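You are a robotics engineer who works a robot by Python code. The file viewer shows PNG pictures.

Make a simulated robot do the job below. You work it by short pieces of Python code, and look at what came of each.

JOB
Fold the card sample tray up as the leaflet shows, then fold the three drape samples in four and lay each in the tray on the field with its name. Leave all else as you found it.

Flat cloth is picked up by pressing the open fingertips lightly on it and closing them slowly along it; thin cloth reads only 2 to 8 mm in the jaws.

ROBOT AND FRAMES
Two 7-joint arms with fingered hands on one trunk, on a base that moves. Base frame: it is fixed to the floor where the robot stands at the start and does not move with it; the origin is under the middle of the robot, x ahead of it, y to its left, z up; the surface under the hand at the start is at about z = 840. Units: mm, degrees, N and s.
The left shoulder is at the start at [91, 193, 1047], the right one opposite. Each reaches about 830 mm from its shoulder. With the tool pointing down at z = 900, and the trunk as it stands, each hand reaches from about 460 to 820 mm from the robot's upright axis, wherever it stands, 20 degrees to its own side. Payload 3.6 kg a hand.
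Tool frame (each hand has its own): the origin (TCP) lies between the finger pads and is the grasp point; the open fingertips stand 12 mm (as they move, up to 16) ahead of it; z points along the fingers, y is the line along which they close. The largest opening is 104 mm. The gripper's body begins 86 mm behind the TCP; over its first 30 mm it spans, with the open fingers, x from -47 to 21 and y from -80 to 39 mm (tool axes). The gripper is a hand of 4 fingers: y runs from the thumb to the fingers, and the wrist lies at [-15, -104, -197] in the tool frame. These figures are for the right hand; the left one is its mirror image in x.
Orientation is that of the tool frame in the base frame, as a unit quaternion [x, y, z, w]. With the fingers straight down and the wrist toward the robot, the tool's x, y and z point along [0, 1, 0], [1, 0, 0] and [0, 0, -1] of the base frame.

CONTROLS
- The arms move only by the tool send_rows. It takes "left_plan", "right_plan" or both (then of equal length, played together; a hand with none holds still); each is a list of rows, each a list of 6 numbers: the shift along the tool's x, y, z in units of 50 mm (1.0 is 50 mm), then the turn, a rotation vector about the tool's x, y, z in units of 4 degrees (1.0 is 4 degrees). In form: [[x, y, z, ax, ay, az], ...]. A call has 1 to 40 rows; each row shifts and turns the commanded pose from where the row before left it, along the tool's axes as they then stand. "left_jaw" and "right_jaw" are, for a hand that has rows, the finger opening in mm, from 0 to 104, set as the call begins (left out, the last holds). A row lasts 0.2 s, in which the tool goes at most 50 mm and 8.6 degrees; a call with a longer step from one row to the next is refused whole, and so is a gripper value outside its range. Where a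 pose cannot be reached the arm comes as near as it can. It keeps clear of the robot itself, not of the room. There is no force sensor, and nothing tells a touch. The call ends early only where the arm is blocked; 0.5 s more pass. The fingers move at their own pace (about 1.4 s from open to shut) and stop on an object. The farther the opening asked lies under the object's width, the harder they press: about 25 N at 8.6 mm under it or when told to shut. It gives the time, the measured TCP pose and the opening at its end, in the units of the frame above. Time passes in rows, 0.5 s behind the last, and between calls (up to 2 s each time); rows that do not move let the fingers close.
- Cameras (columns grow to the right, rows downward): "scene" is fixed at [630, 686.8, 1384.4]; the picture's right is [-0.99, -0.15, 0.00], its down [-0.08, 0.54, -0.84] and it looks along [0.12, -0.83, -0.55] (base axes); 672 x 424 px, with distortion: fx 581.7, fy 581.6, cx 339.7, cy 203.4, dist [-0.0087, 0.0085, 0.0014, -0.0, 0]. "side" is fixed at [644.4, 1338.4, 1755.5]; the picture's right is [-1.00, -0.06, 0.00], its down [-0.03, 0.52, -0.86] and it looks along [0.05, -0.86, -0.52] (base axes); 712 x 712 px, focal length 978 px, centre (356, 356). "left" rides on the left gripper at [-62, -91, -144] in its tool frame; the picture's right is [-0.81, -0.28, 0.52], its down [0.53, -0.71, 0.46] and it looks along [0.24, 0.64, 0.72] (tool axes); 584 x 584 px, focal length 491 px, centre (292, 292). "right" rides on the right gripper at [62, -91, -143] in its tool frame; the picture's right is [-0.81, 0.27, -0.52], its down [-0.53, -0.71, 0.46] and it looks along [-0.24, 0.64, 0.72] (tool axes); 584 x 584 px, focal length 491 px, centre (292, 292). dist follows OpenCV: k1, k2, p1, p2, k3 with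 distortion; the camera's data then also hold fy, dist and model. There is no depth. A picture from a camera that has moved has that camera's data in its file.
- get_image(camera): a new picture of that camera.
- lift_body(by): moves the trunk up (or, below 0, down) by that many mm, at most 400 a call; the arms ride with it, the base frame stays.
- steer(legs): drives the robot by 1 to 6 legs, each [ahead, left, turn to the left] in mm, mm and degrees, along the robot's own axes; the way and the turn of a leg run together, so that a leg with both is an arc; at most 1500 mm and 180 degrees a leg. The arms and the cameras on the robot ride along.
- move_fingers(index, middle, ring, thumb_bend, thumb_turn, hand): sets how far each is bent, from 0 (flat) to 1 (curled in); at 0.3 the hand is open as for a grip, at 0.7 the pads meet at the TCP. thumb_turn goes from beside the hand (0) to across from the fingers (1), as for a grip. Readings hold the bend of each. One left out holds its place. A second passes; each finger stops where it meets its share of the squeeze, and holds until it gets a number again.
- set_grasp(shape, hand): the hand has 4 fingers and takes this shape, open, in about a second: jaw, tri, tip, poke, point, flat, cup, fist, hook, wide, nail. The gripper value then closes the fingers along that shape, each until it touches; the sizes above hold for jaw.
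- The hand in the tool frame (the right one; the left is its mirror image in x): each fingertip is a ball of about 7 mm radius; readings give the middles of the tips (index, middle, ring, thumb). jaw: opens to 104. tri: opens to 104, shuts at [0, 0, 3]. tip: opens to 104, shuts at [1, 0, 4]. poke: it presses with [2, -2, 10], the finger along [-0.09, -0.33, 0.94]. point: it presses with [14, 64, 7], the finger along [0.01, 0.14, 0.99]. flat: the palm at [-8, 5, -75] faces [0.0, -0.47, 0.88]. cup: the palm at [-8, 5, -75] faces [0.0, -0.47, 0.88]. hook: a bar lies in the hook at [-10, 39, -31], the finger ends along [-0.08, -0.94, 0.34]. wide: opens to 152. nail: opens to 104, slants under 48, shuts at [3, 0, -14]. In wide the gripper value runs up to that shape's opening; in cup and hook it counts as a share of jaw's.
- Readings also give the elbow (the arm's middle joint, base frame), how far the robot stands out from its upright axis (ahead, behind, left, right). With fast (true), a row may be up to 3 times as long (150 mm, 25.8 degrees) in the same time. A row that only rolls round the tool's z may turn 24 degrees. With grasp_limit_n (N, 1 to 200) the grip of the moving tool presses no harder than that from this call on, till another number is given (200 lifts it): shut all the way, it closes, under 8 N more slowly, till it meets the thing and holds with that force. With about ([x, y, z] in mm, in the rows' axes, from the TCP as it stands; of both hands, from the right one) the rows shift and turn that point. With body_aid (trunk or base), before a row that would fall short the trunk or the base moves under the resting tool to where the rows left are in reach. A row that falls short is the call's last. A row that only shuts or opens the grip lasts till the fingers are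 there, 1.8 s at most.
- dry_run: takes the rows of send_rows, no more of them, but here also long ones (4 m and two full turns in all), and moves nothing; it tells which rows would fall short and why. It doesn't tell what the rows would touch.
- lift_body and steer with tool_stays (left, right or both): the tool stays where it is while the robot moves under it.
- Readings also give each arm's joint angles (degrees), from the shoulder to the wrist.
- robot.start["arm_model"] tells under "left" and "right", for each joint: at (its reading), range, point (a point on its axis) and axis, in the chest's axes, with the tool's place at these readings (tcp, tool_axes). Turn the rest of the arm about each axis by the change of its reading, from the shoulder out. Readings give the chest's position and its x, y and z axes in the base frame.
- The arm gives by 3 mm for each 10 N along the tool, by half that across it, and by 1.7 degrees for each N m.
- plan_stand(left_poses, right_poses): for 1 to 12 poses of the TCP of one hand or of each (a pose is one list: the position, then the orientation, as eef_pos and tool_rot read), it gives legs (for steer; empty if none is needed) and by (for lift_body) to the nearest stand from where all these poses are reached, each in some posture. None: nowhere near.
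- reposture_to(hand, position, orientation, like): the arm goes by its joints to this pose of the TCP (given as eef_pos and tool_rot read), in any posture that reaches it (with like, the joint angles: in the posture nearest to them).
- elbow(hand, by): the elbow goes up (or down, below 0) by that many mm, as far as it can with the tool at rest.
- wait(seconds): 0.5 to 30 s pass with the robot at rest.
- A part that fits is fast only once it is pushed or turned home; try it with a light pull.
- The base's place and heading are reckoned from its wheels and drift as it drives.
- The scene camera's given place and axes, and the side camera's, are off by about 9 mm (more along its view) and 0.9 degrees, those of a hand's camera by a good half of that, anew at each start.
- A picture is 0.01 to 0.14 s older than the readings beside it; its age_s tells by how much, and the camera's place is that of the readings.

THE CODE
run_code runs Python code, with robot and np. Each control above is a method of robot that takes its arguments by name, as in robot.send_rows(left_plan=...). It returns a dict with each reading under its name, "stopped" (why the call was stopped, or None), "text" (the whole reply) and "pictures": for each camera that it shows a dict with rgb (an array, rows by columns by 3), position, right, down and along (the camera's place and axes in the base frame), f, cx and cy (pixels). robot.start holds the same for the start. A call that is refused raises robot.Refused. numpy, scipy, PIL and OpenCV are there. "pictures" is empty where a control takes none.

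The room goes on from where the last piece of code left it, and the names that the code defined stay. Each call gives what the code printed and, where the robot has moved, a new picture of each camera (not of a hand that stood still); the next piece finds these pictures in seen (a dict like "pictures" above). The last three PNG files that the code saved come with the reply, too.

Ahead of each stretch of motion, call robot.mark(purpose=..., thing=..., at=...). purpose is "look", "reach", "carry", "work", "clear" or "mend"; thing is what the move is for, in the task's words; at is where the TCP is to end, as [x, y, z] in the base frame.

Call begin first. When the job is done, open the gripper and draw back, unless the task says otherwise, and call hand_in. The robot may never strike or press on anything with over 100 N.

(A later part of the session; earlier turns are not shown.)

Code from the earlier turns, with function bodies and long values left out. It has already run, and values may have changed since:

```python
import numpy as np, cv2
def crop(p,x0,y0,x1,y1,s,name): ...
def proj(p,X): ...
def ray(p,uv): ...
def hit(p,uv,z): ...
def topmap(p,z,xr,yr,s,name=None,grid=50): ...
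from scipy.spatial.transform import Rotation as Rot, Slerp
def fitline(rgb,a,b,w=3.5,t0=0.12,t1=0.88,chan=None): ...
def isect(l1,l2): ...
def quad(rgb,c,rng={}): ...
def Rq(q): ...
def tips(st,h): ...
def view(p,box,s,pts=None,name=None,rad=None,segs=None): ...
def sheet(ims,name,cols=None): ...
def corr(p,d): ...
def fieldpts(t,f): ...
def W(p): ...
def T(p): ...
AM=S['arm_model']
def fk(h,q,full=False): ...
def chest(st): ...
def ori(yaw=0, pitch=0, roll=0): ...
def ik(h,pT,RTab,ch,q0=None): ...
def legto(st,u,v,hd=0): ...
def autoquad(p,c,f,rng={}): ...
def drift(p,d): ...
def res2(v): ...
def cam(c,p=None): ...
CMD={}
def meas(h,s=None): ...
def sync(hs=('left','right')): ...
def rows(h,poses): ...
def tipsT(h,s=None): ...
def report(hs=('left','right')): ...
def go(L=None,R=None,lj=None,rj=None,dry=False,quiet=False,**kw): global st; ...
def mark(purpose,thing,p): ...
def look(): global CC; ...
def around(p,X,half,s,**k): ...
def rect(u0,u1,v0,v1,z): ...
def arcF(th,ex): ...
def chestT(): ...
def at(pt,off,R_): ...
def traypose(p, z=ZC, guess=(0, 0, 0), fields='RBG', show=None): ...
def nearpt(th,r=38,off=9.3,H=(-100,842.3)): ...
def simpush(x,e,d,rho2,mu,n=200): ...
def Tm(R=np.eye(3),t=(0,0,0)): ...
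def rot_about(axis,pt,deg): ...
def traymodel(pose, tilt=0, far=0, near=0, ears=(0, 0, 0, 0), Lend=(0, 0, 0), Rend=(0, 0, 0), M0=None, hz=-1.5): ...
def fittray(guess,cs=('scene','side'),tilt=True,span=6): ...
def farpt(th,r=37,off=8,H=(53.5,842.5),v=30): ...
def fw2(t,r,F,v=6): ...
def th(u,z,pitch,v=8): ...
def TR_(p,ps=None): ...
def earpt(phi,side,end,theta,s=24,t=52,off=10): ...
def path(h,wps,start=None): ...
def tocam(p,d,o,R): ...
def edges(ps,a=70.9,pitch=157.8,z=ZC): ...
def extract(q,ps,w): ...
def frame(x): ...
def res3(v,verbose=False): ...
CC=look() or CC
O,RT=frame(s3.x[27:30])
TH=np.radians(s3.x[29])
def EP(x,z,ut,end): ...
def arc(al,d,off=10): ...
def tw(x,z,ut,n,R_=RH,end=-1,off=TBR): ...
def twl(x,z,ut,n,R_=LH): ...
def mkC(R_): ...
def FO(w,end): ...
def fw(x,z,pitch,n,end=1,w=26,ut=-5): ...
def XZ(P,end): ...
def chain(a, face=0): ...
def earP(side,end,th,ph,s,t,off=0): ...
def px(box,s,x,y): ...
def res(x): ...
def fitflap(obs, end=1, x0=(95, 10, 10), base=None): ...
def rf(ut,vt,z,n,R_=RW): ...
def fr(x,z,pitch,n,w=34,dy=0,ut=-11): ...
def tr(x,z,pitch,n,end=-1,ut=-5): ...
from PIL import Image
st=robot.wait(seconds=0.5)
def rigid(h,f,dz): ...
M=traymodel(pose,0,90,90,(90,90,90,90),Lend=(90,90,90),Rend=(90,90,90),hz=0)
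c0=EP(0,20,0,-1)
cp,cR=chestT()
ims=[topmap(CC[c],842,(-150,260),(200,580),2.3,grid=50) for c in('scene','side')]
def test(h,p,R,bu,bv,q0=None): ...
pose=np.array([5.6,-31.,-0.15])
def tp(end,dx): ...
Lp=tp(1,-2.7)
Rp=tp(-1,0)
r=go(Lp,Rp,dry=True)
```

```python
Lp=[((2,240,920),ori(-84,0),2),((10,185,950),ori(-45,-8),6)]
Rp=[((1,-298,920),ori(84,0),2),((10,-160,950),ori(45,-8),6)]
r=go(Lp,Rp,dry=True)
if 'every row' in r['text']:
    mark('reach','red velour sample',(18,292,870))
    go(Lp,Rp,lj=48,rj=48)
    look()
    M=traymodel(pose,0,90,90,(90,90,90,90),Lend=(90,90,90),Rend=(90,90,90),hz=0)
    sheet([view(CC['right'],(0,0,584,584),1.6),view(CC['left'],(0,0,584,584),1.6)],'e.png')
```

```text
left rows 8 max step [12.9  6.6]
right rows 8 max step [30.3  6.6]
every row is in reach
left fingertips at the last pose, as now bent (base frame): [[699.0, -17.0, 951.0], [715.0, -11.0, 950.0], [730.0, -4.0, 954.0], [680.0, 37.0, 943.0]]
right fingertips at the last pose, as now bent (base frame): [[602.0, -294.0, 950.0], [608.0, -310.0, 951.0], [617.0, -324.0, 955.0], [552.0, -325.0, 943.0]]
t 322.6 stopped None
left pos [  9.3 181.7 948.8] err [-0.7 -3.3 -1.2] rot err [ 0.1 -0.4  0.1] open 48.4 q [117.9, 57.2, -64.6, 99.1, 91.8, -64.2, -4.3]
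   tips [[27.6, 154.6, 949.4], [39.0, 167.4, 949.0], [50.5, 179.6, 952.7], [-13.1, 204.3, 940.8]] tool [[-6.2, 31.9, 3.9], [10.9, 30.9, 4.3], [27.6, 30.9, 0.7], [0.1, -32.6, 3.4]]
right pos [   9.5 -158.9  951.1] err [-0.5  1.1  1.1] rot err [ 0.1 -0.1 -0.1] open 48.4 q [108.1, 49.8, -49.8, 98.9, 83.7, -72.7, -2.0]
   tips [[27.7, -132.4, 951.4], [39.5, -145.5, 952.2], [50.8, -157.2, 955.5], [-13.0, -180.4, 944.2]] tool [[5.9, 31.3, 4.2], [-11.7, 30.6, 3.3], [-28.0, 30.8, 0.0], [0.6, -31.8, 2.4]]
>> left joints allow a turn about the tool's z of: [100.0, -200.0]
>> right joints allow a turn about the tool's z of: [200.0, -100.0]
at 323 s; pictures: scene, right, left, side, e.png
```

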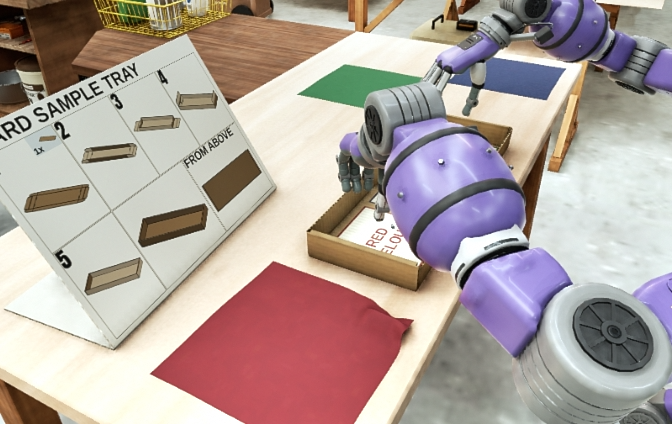

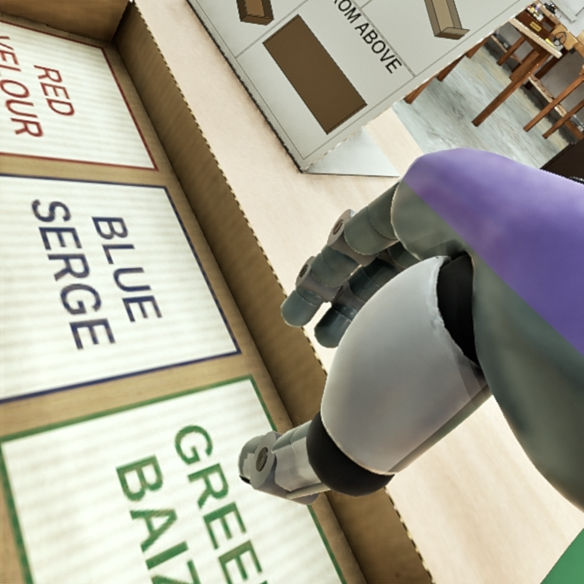

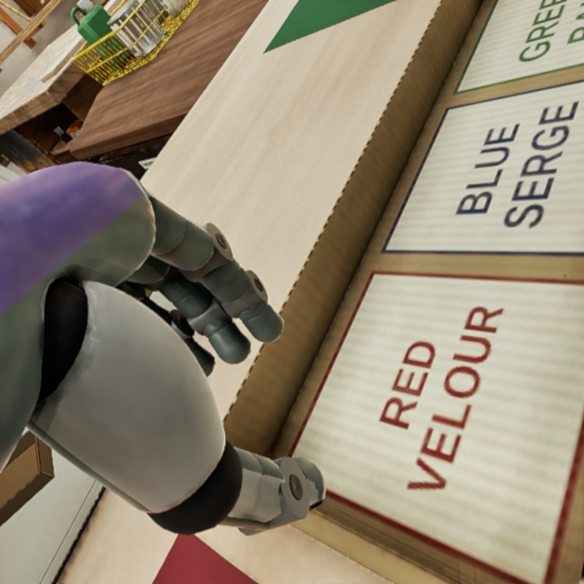

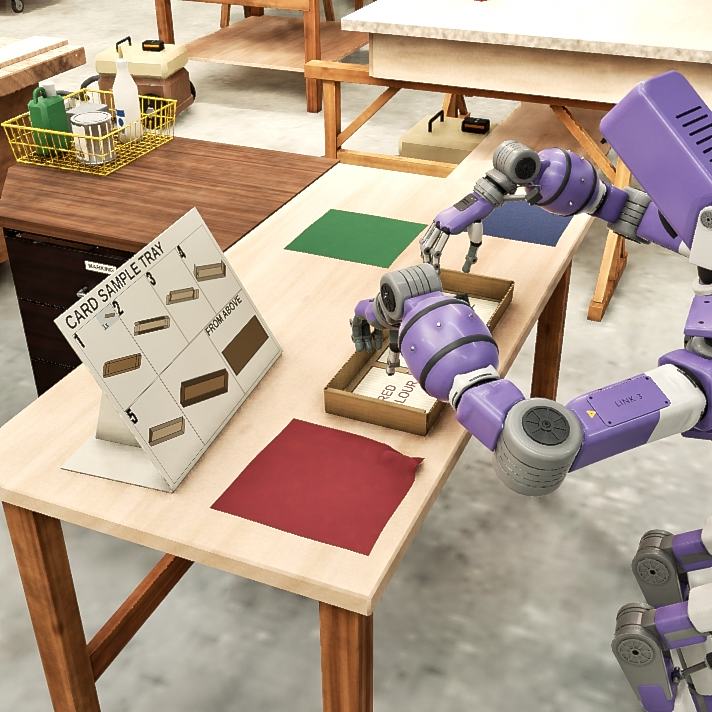

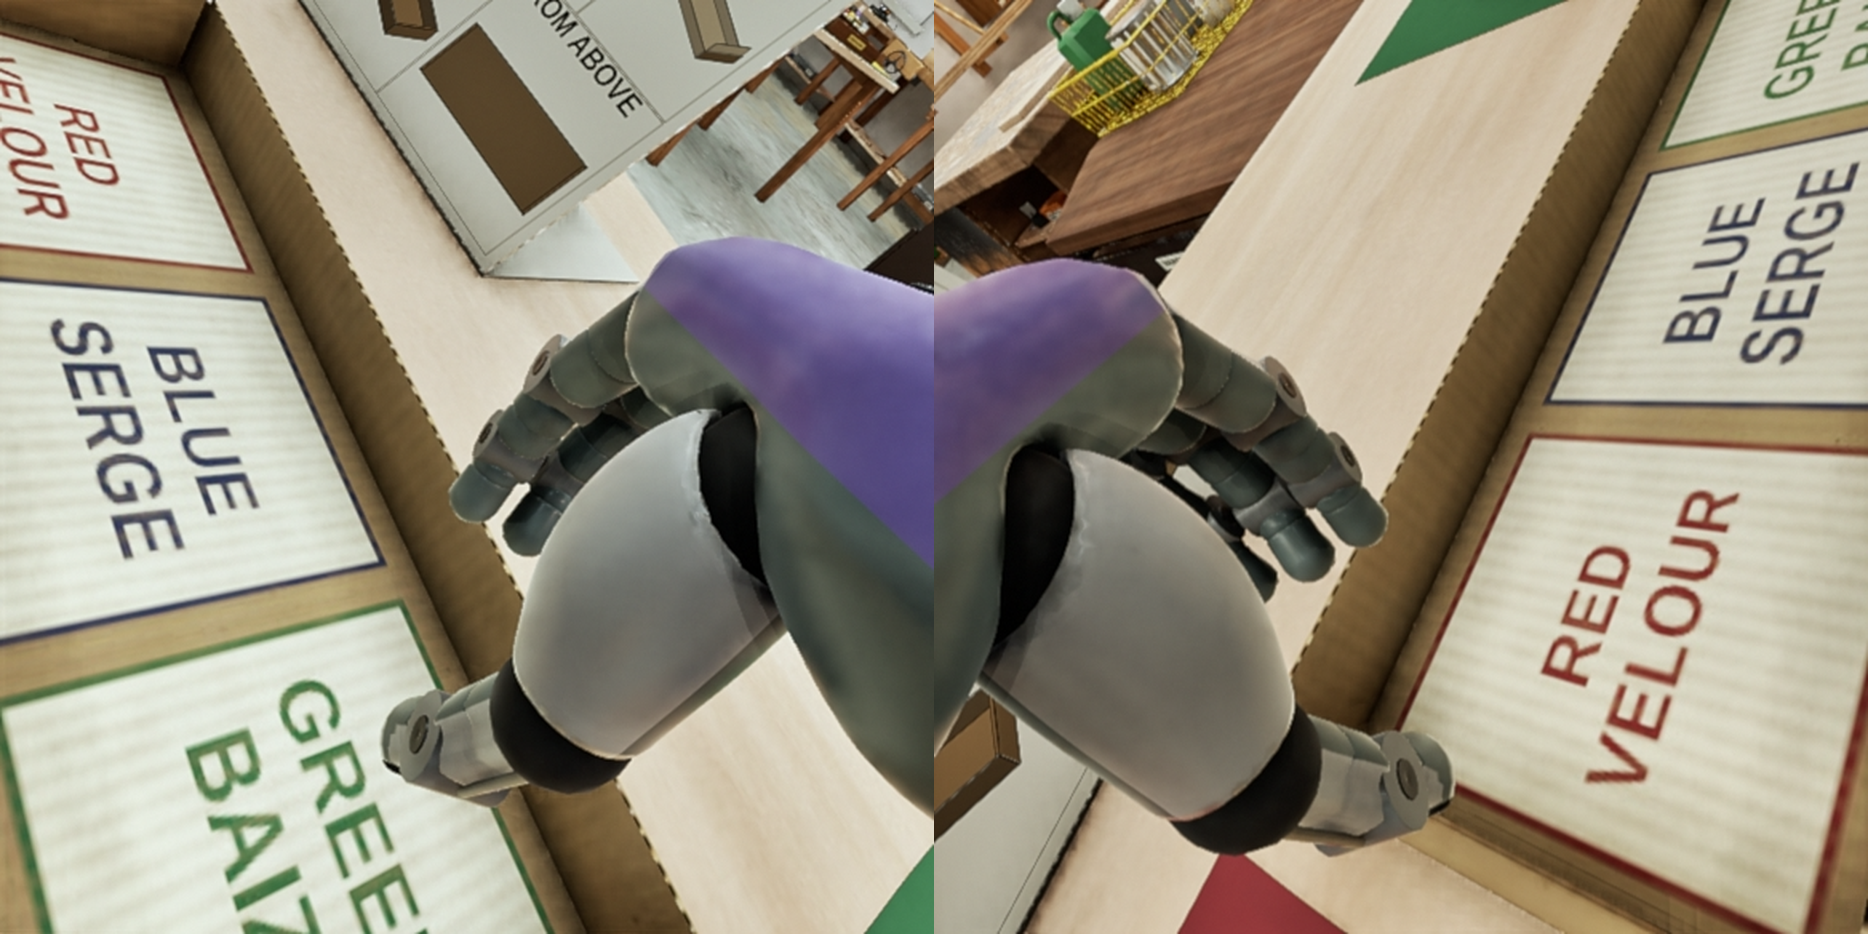

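```python
print(fittray(pose,cs=('left',),tilt=False,span=2),fittray(pose,cs=('right',),tilt=False,span=2),fittray(pose,tilt=False,span=2))
pl=fittray(pose,cs=('left',),tilt=False,span=2)[0]; pr=fittray(pose,cs=('right',),tilt=False,span=2)[0]
Ml=traymodel(pl,0,90,90,(90,90,90,90),Lend=(90,90,90),Rend=(90,90,90),hz=0); Mr=traymodel(pr,0,90,90,(90,90,90,90),Lend=(90,90,90),Rend=(90,90,90),hz=0)
ks=['floor','R','Lout','Ltop','Lin']
sheet([view(CC['left'],(284,434,584,584),3),view(CC['left'],(284,434,584,584),3,segs=[Ml[k] for k in ks]),view(CC['right'],(0,0,150,75),6),view(CC['right'],(0,0,150,75),6,segs=[Mr[k] for k in ks])],'e.png',2)
```

```text
(array([  7.34, -31.07,  -0.18]), np.float64(-18.0)) (array([  7.01, -33.25,  -0.22]), np.float64(-20.1)) (array([  4.49, -32.14,  -0.86]), np.float64(-5.3))
at 323 s; pictures: e.png
```

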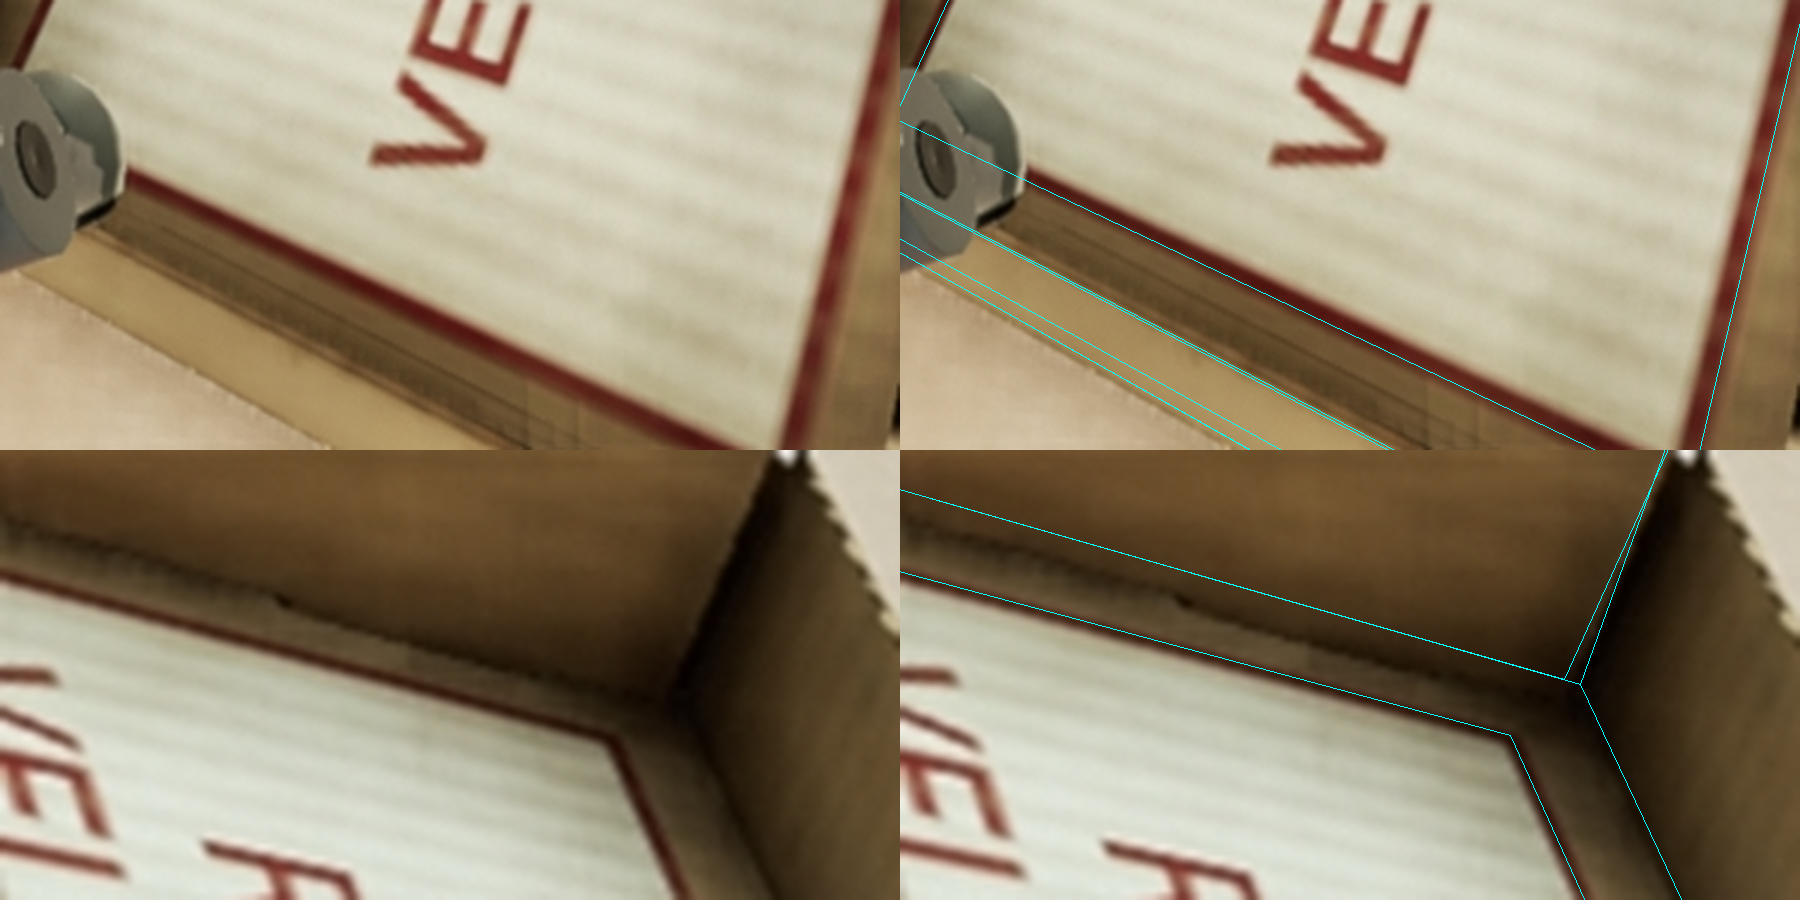

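```python
pose=np.array([6.5,-32.,-0.2])
def baseT(s=None):
    s=s or st; return T(np.r_[s['robot x, y, heading'][:2],0])[:2], s['robot x, y, heading'][2]-np.degrees(TH)
def drive(u,v,hd=0,**kw):
    global st
    old={h:meas(h) for h in('left','right')}
    leg=legto(st,u,v,hd); print('leg',np.round(leg,1))
    st=robot.steer(legs=[leg],**kw)
    for h in old:   # keep the commanded pose's offset from the reading
        p,R=meas(h); D=R@old[h][1].T
        CMD[h]=(p+D@(CMD[h][0]-old[h][0]),D@CMD[h][1])
    print(baseT()); report()
mark('reach','red velour sample',(18,292,870))
drive(-583,340)
look()
print(fittray(pose,tilt=False,span=2),fittray(pose,cs=('right',),tilt=False,span=10))
sheet([topmap(CC[c],842,(-150,260),(100,580),1.9,grid=50) for c in('left','right')],'e.png')
```

```text
leg [-9.000e-01  3.399e+02  2.000e-01]
(array([-580.97003145,  346.07540789]), np.float64(-0.4358072235918158))
t 326.1 stopped None
left pos [  9.  525.3 949.6] err [-0.7 -3.3 -1.2] rot err [ 0.1 -0.4  0.1] open 48.4 q [117.9, 57.2, -64.6, 98.9, 91.9, -64.3, -4.5]
   tips [[27.4, 498.2, 950.2], [38.8, 510.9, 949.8], [50.2, 523.1, 953.5], [-13.3, 547.8, 941.6]] tool [[-6.2, 31.9, 3.9], [10.9, 30.9, 4.3], [27.6, 30.9, 0.7], [0.1, -32.6, 3.4]]
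right pos [ 11.1 184.6 950.9] err [-0.5  1.1  1.1] rot err [ 0.1 -0.1 -0.1] open 48.4 q [108.1, 49.7, -49.7, 98.9, 83.7, -72.7, -2.1]
   tips [[29.1, 211.2, 951.2], [41.0, 198.2, 952.0], [52.5, 186.6, 955.2], [-11.2, 162.9, 944.0]] tool [[5.9, 31.3, 4.2], [-11.7, 30.6, 3.3], [-28.0, 30.8, 0.0], [0.6, -31.8, 2.4]]
(array([  6.04, -31.92,  -0.17]), np.float64(-21.2)) (array([  5.41, -23.79,  -0.21]), np.float64(-4.5))
at 326 s; pictures: scene, right, left, side, e.png
```

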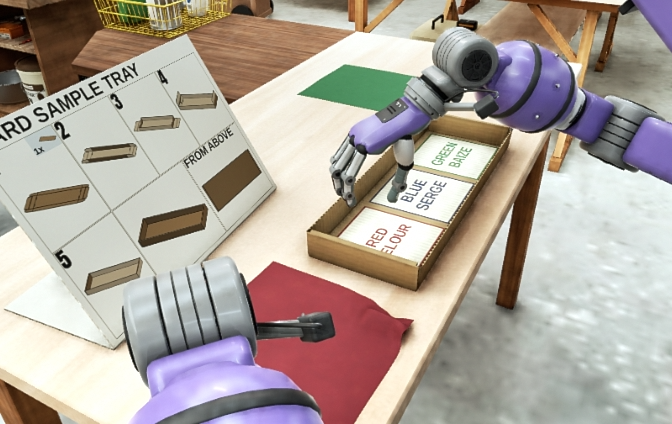

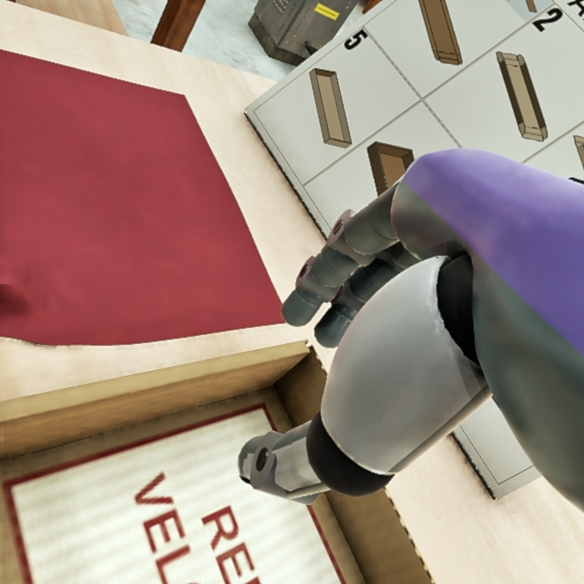

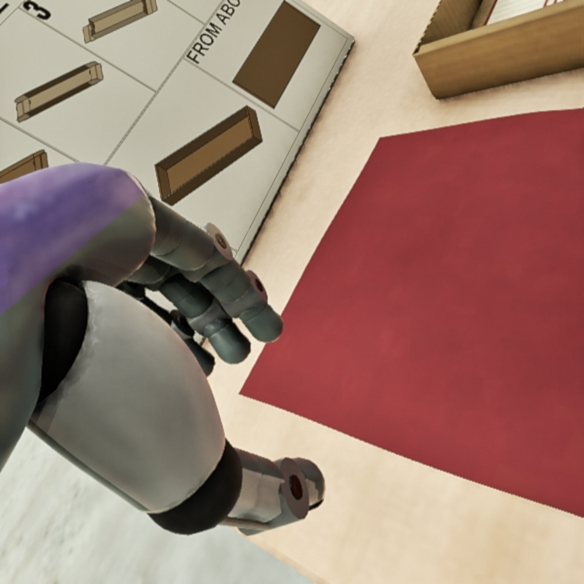

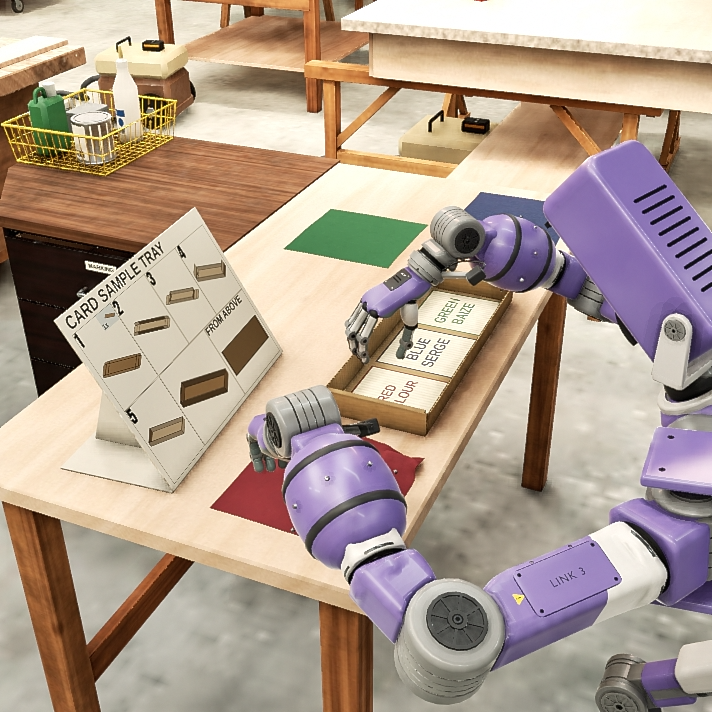

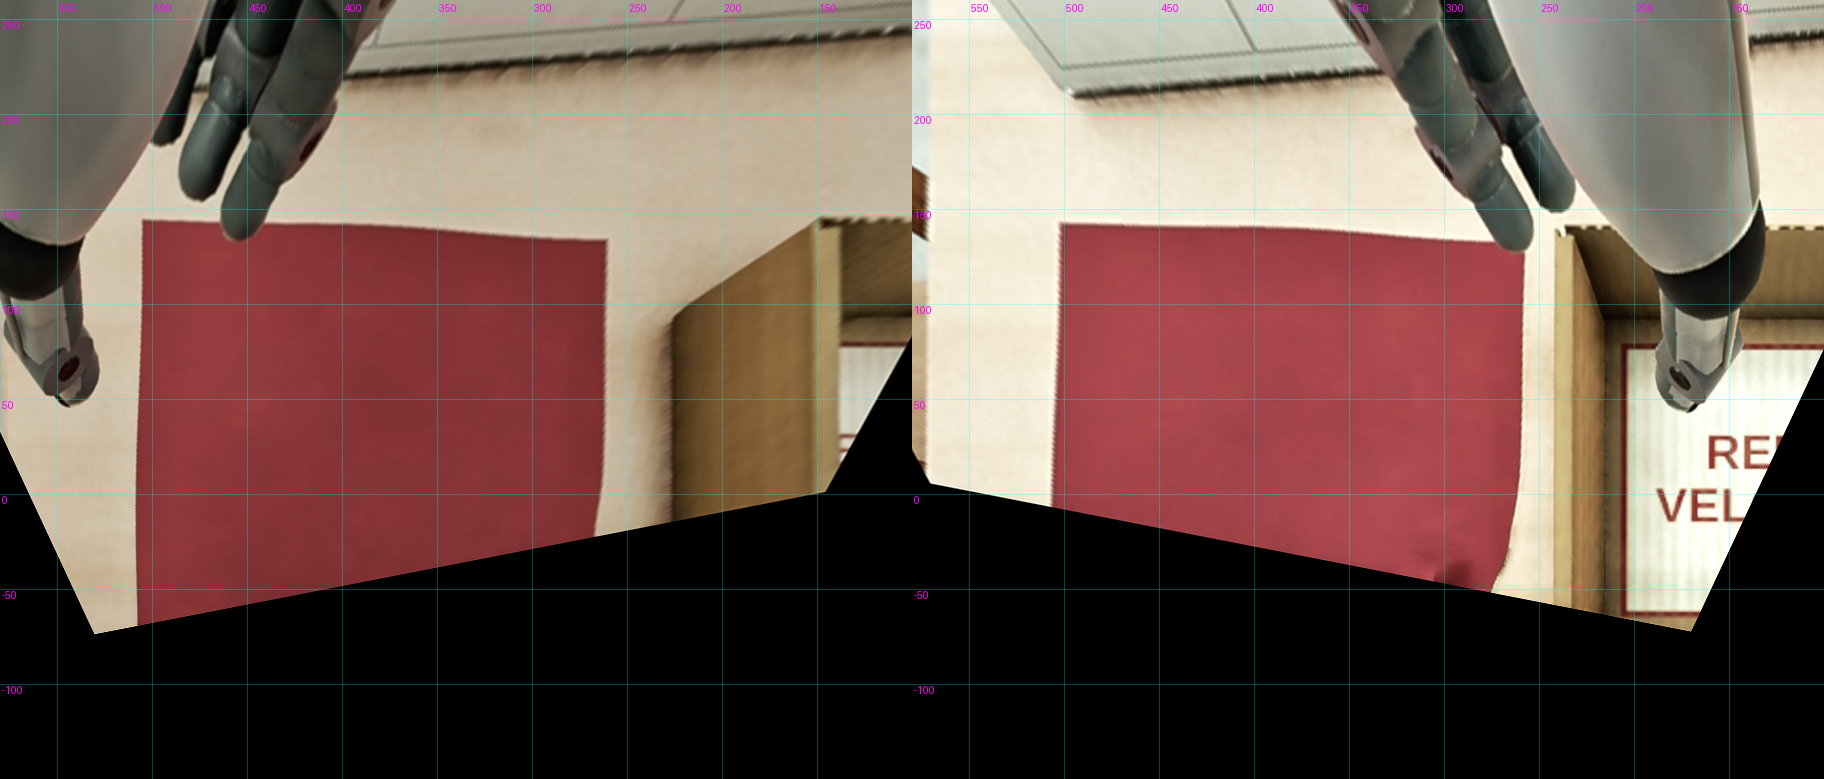

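```python
def recal(du,dv,dyaw=0,c=(0,0)):
    # things appear shifted by (du,dv) and turned by dyaw about c in the robot's reckoning: take that out
    global O,RT,TH
    Wc={h:(W(CMD[h][0]),RT@CMD[h][1]) for h in CMD}
    Rz=Rot.from_euler('z',dyaw,degrees=True).as_matrix(); c=np.r_[c,0.]
    O=W(c+[du,dv,0]-Rz@c); RT=RT@Rz; TH=TH+np.radians(dyaw)
    for h in CMD: CMD[h]=(T(Wc[h][0]),RT.T@Wc[h][1])
recal(0.5,7)
print(baseT())
# sign of roll that leans the hand outward
print('wrist L',(ori(0,0,3)@[15,-104,-197]).round(1),'wrist R',(ori(0,0,-3)@[-15,-104,-197]).round(1))
rl=3 if (ori(0,0,3)@[15,-104,-197])[1]>15 else -3
RL=ori(-1,0,rl); RR=ori(-2,0,-rl)
Lp=[((19,476,895),ori(-4,-1,rl),7),((20.5,471,865),RL,2),((20.5,471,850.5),RL,3)]
Rp=[((13,278,915),ori(2,-1,-rl),7),((13,284,868),RR,2),((13,284,850.5),RR,3)]
r=go(Lp,Rp,dry=True)
if 'every row' in r['text']:
    go(Lp,Rp,lj=48,rj=48)
    look()
```

```text
(array([-581.47003145,  339.07540789]), np.float64(-0.4358072235918158))
wrist L [-104.     4.7  197.5] wrist R [-104.    -4.7  197.5]
left rows 12 max step [16.2  5.9]
right rows 12 max step [23.8  6.3]
every row is in reach
left fingertips at the last pose, as now bent (base frame): [[829.0, 265.0, 846.0], [836.0, 281.0, 845.0], [841.0, 296.0, 848.0], [773.0, 293.0, 846.0]]
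right fingertips at the last pose, as now bent (base frame): [[765.0, 107.0, 848.0], [759.0, 91.0, 847.0], [752.0, 75.0, 850.0], [704.0, 125.0, 848.0]]
t 328.8 stopped None
left pos [ 20.5 469.  851.8] err [ 0.  -2.   1.3] rot err [-0.1 -0.4  0.1] open 48.9 q [115.2, 44.8, -76.4, 106.1, 53.7, -76.6, 61.8]
   tips [[52.3, 462.1, 848.5], [51.5, 479.3, 847.9], [51.9, 496.0, 849.8], [-12.1, 469.5, 848.2]] tool [[-6.2, 31.9, 3.9], [11.0, 30.8, 3.5], [27.6, 30.9, 0.7], [0.1, -32.6, 3.4]]
right pos [ 12.4 285.8 852.5] err [-0.6  1.8  2. ] rot err [ 0.4 -0.4 -0.2] open 48.5 q [107.0, 29.2, -66.1, 103.9, 43.1, -90.8, 66.7]
   tips [[43.9, 290.7, 848.8], [42.5, 273.2, 848.7], [42.1, 256.7, 851.0], [-19.3, 287.8, 850.0]] tool [[5.9, 31.3, 4.2], [-11.7, 30.6, 3.3], [-28.0, 30.8, 0.0], [0.6, -31.8, 2.4]]
>> left joints allow a turn about the tool's z of: [140.0, -140.0]
>> right joints allow a turn about the tool's z of: [120.0, -140.0]
at 329 s; pictures: scene, right, left, side
```

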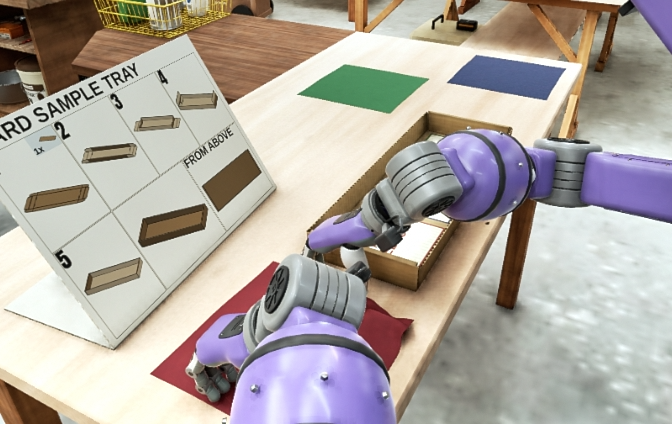

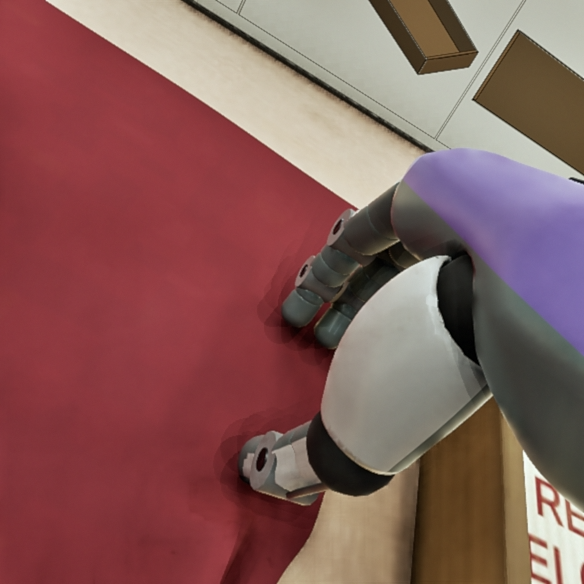

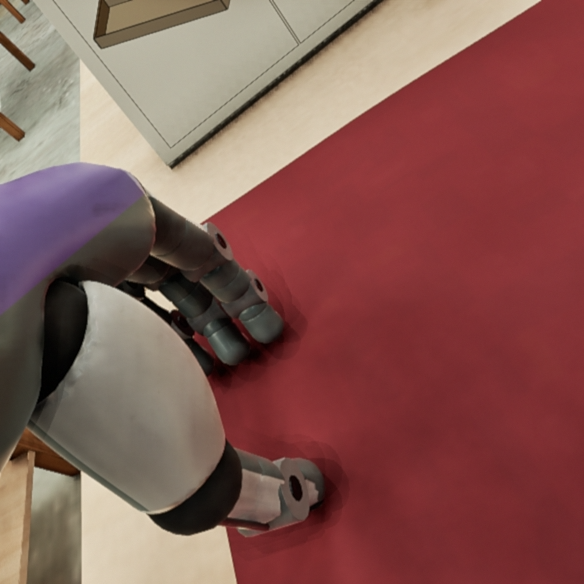

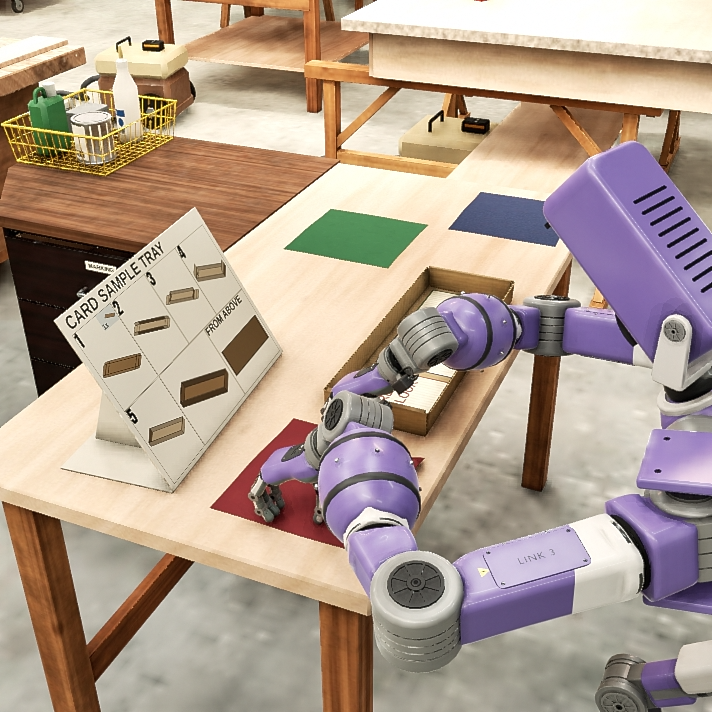

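```python
RL=ori(-1,-0.3,rl); RR=ori(-2,-1.2,-rl)
go([((20.5,471,850),RL,2),(None,None,8)],[((13,284,850),RR,2),(None,None,8)],lj=0,rj=0,grasp_limit_n=7)
look()
```

```text
t 331.2 stopped None
left pos [ 19.  468.3 853.3] err [-1.5 -2.7  3.3] rot err [ 0.  -0.7 -0. ] open 0.1 q [115.1, 44.9, -76.3, 106.4, 53.3, -76.5, 62.0]
   tips [[20.2, 462.2, 848.6], [21.0, 478.6, 848.6], [18.4, 495.4, 851.6], [5.4, 467.8, 849.1]] tool [[-5.8, 1.2, 5.0], [10.6, 1.8, 4.2], [27.2, -1.1, 0.3], [-0.5, -13.6, 4.0]]
right pos [ 13.1 285.9 853.6] err [0.1 1.9 3.6] rot err [ 0.3 -0.1 -0.1] open 0.0 q [106.9, 29.3, -66.2, 104.7, 42.3, -90.7, 67.2]
   tips [[18.5, 292.1, 849.4], [14.7, 275.5, 848.6], [12.4, 257.8, 851.8], [2.5, 286.4, 848.2]] tool [[6.2, 5.1, 4.7], [-10.6, 1.8, 4.4], [-28.1, 0.3, 0.2], [-0.1, -10.7, 5.2]]
>> left joints allow a turn about the tool's z of: [140.0, -140.0]
>> right joints allow a turn about the tool's z of: [130.0, -150.0]
at 332 s; pictures: scene, right, left, side
```

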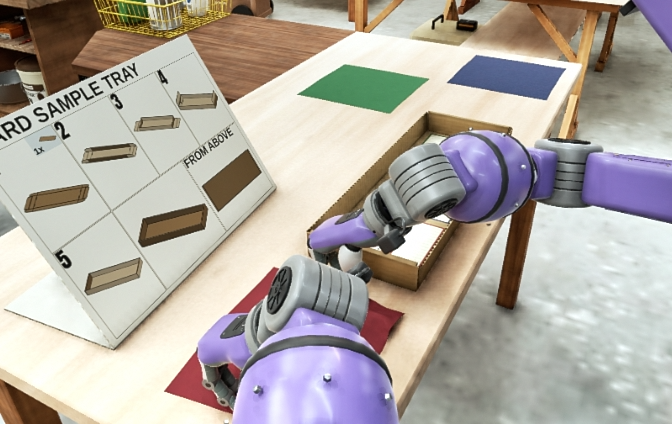

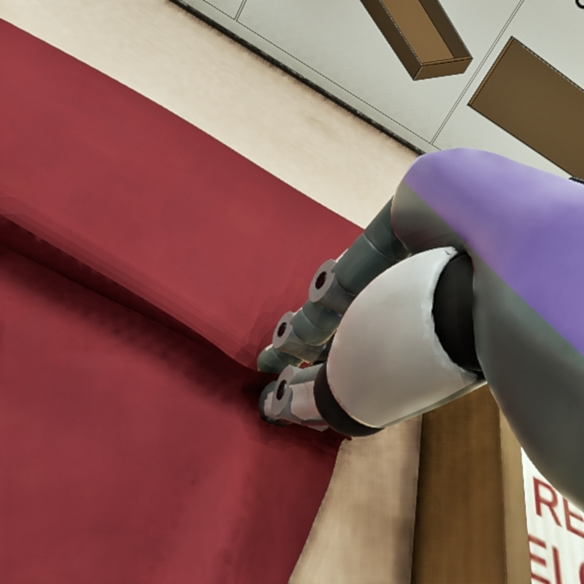

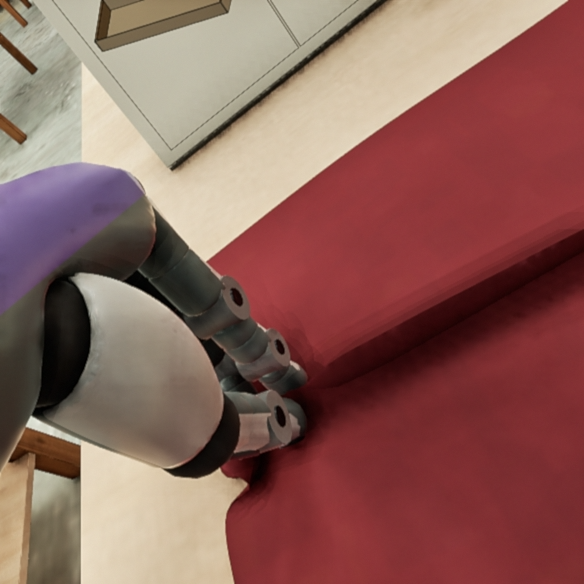

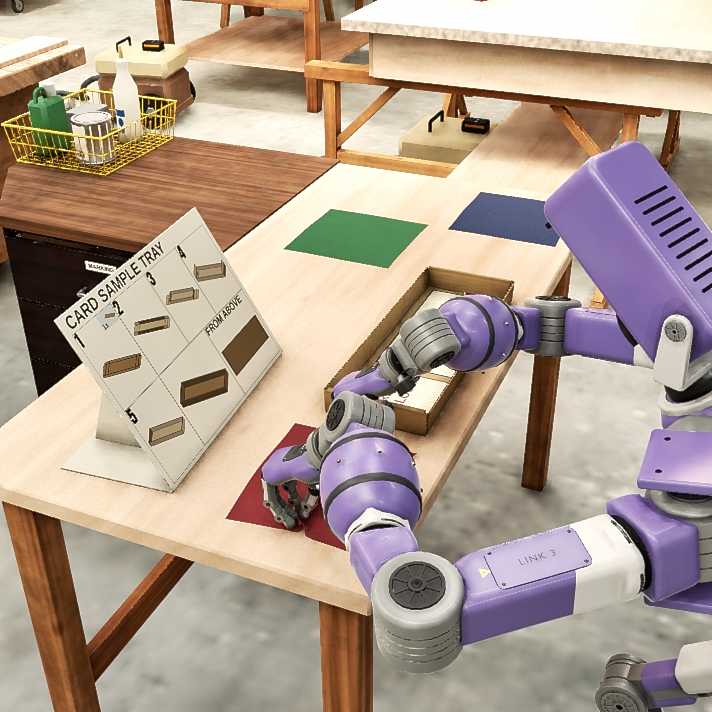

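```python
def bright(im,g=0.6): 
    a=np.asarray(im).astype(float)/255; return Image.fromarray((255*a**g).astype(np.uint8))
sheet([bright(view(CC['left'],(200,300,400,500),4.5)),bright(view(CC['right'],(170,280,370,480),4.5)),bright(around(CC['side'],(15,480,850),50,9)),bright(around(CC['scene'],(15,480,850),50,9))],'e.png',2)
sheet([topmap(CC[c],842,(-150,200),(200,560),2.4,grid=50) for c in('left','right')],'g.png')
```

```text
at 332 s; pictures: e.png, g.png
```

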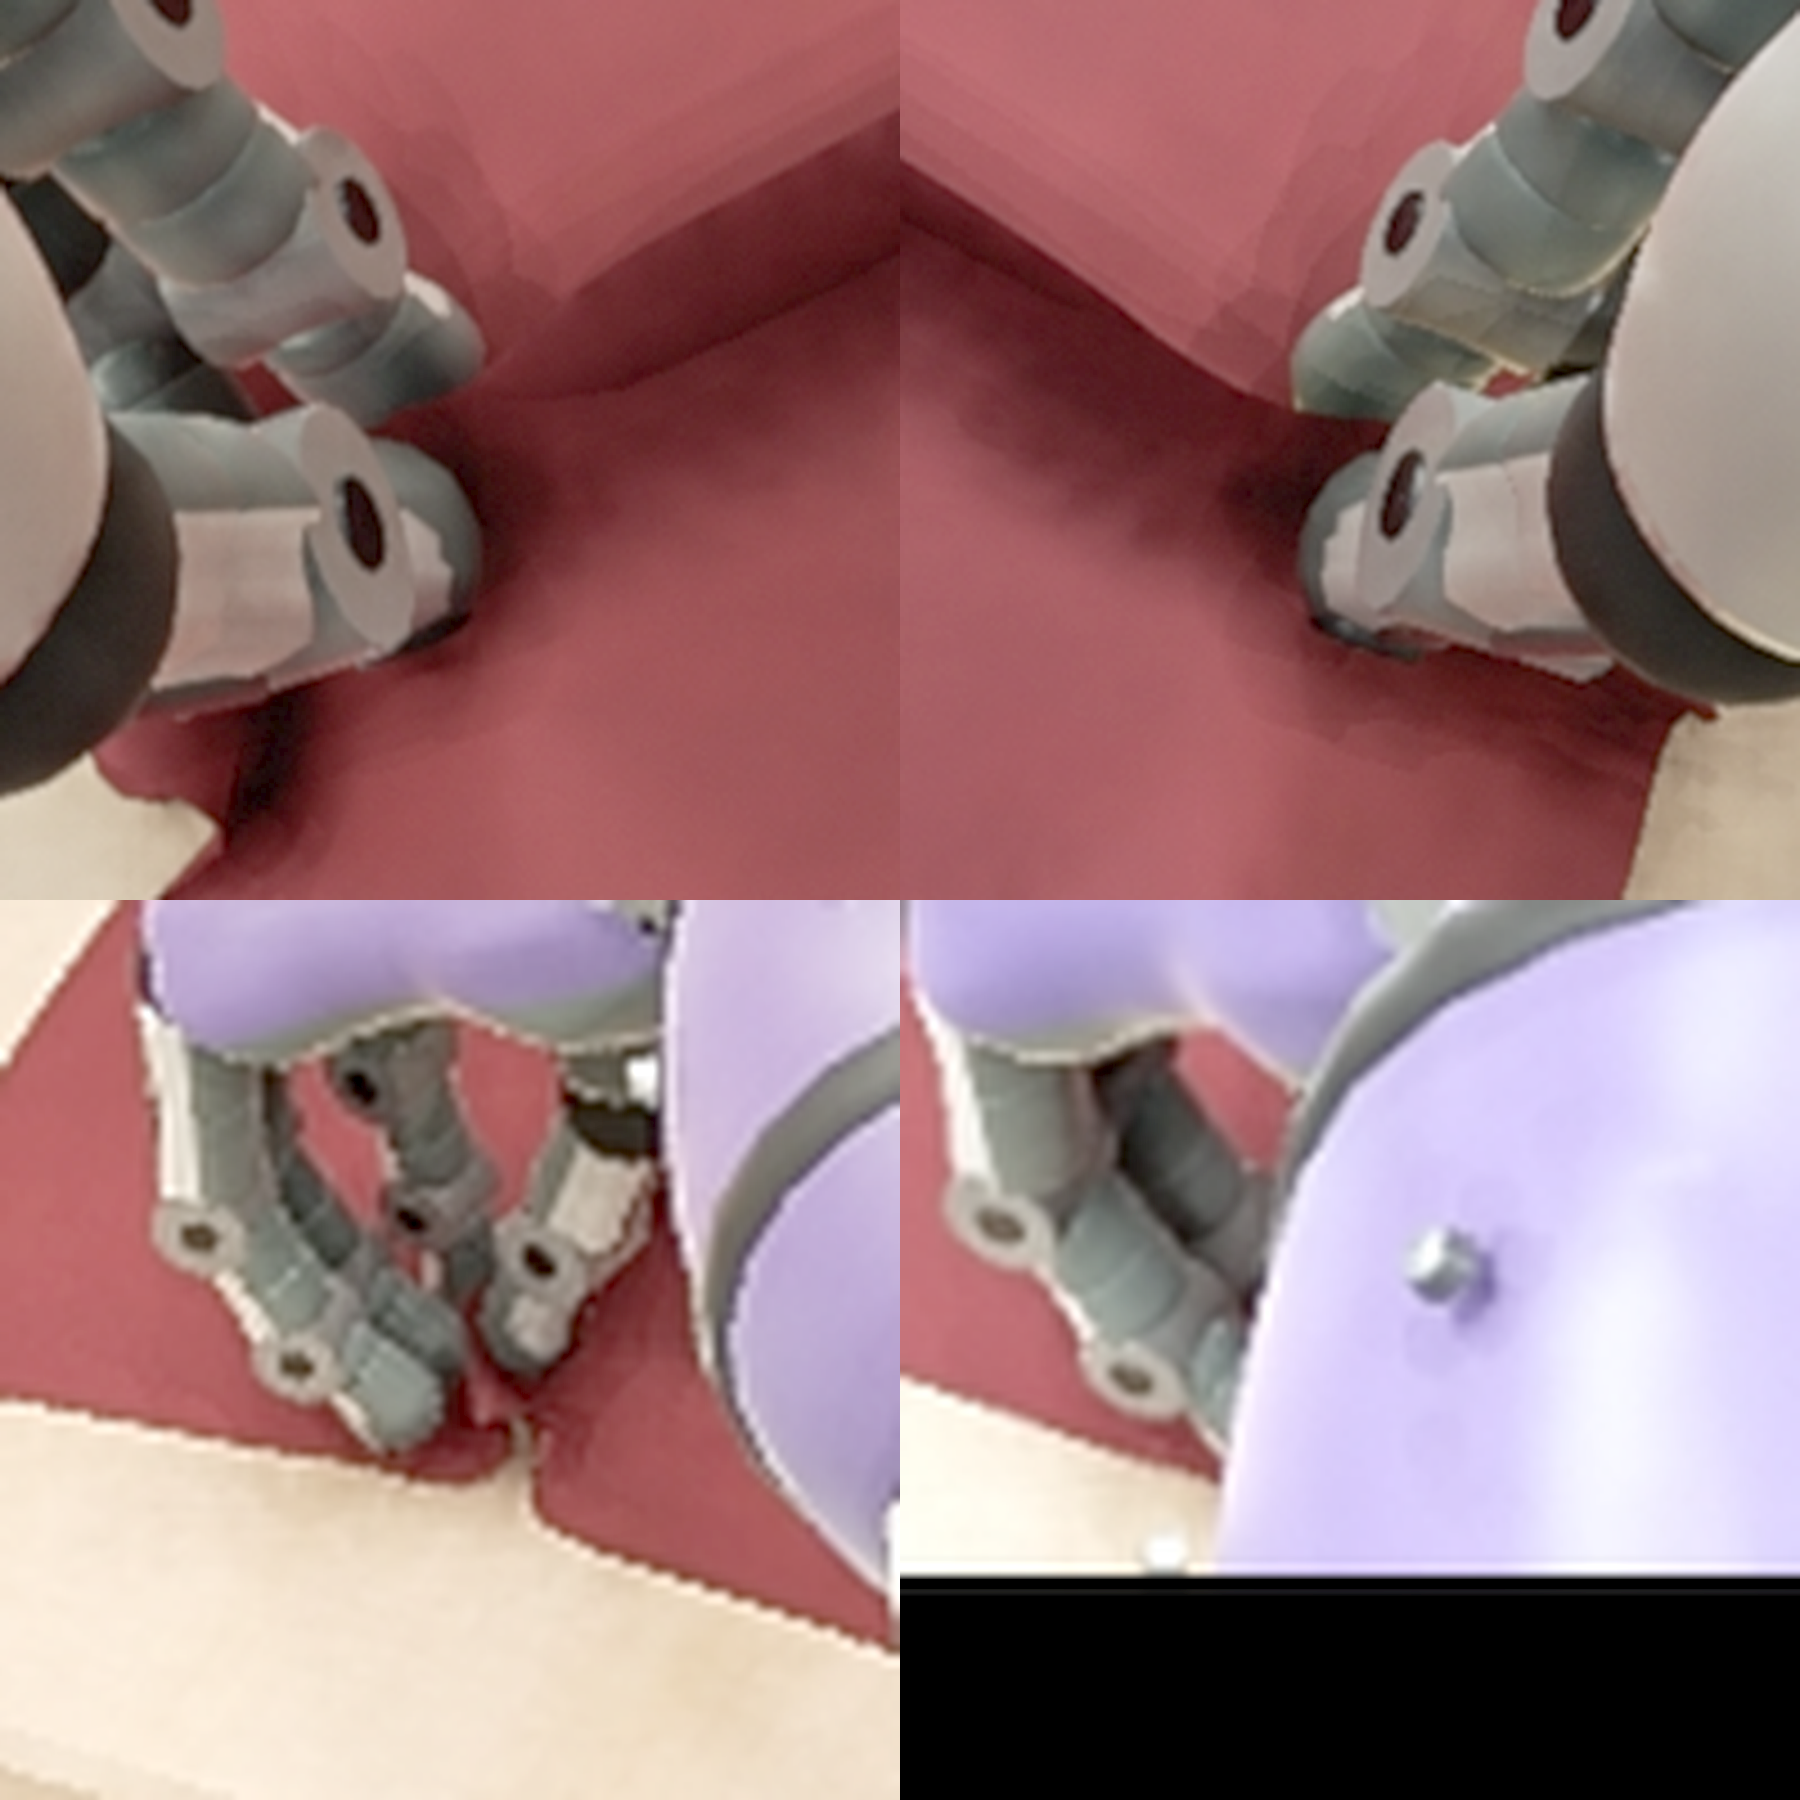

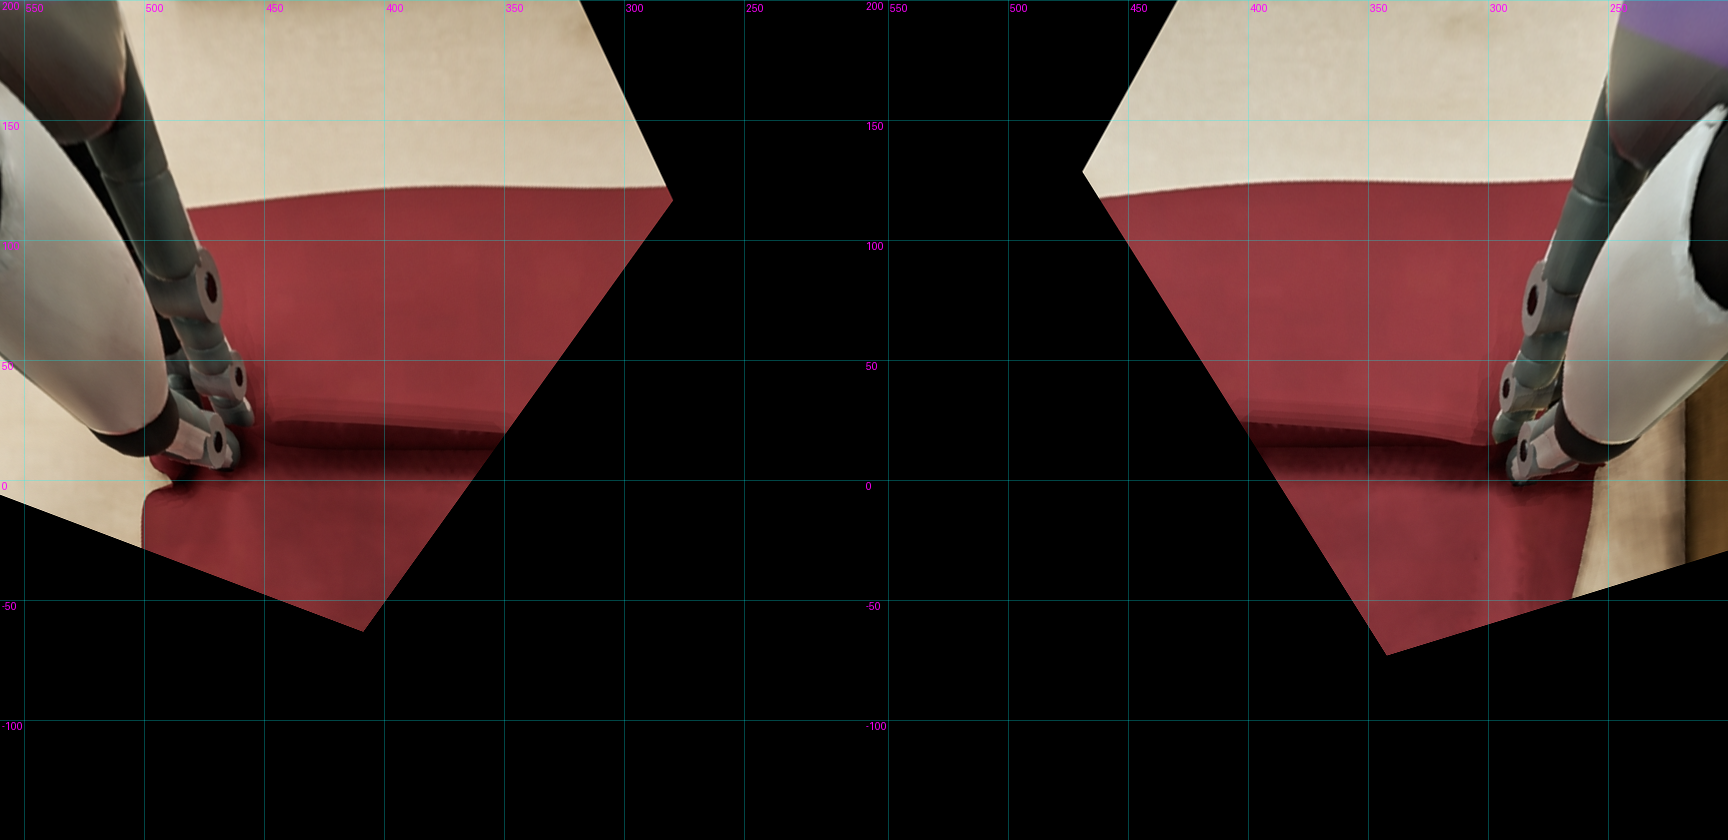

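```python
mark('work','red velour sample',(-30,285,865))
go([((20.5,471,860),RL,2),((24,471,905),ori(-1,-2,rl),4)],[((13,284,860),RR,2),((21,284,905),ori(-1,-2,-rl),4)])
look()
sheet([bright(around(CC['side'],(15,400,880),110,4)),bright(around(CC['scene'],(15,400,880),110,4))],'e.png',2)
```

```text
t 334.0 stopped None
left pos [ 22.  468.9 903.5] err [-2.  -2.1 -1.5] rot err [-0.3 -0.3  0. ] open 0.1 q [119.2, 44.5, -72.9, 106.7, 56.8, -80.8, 60.4]
   tips [[24.5, 461.7, 900.0], [24.9, 479.9, 899.5], [21.5, 496.1, 901.6], [13.2, 468.4, 900.3]] tool [[-7.0, 2.5, 4.0], [11.2, 2.5, 3.5], [27.2, -1.1, 0.3], [-0.5, -8.9, 2.9]]
right pos [ 21.9 285.8 907.5] err [0.9 1.8 2.5] rot err [-0.   0.1 -0.1] open 0.0 q [112.7, 28.1, -63.7, 102.2, 47.0, -93.5, 63.8]
   tips [[26.0, 293.0, 903.6], [23.5, 274.5, 902.7], [21.8, 257.8, 905.8], [12.7, 286.6, 903.8]] tool [[7.0, 3.8, 4.4], [-11.5, 1.6, 4.3], [-28.1, 0.3, 0.2], [0.4, -9.4, 3.4]]
>> left joints allow a turn about the tool's z of: [140.0, -140.0]
>> right joints allow a turn about the tool's z of: [120.0, -140.0]
at 334 s; pictures: scene, right, left, side, e.png
```

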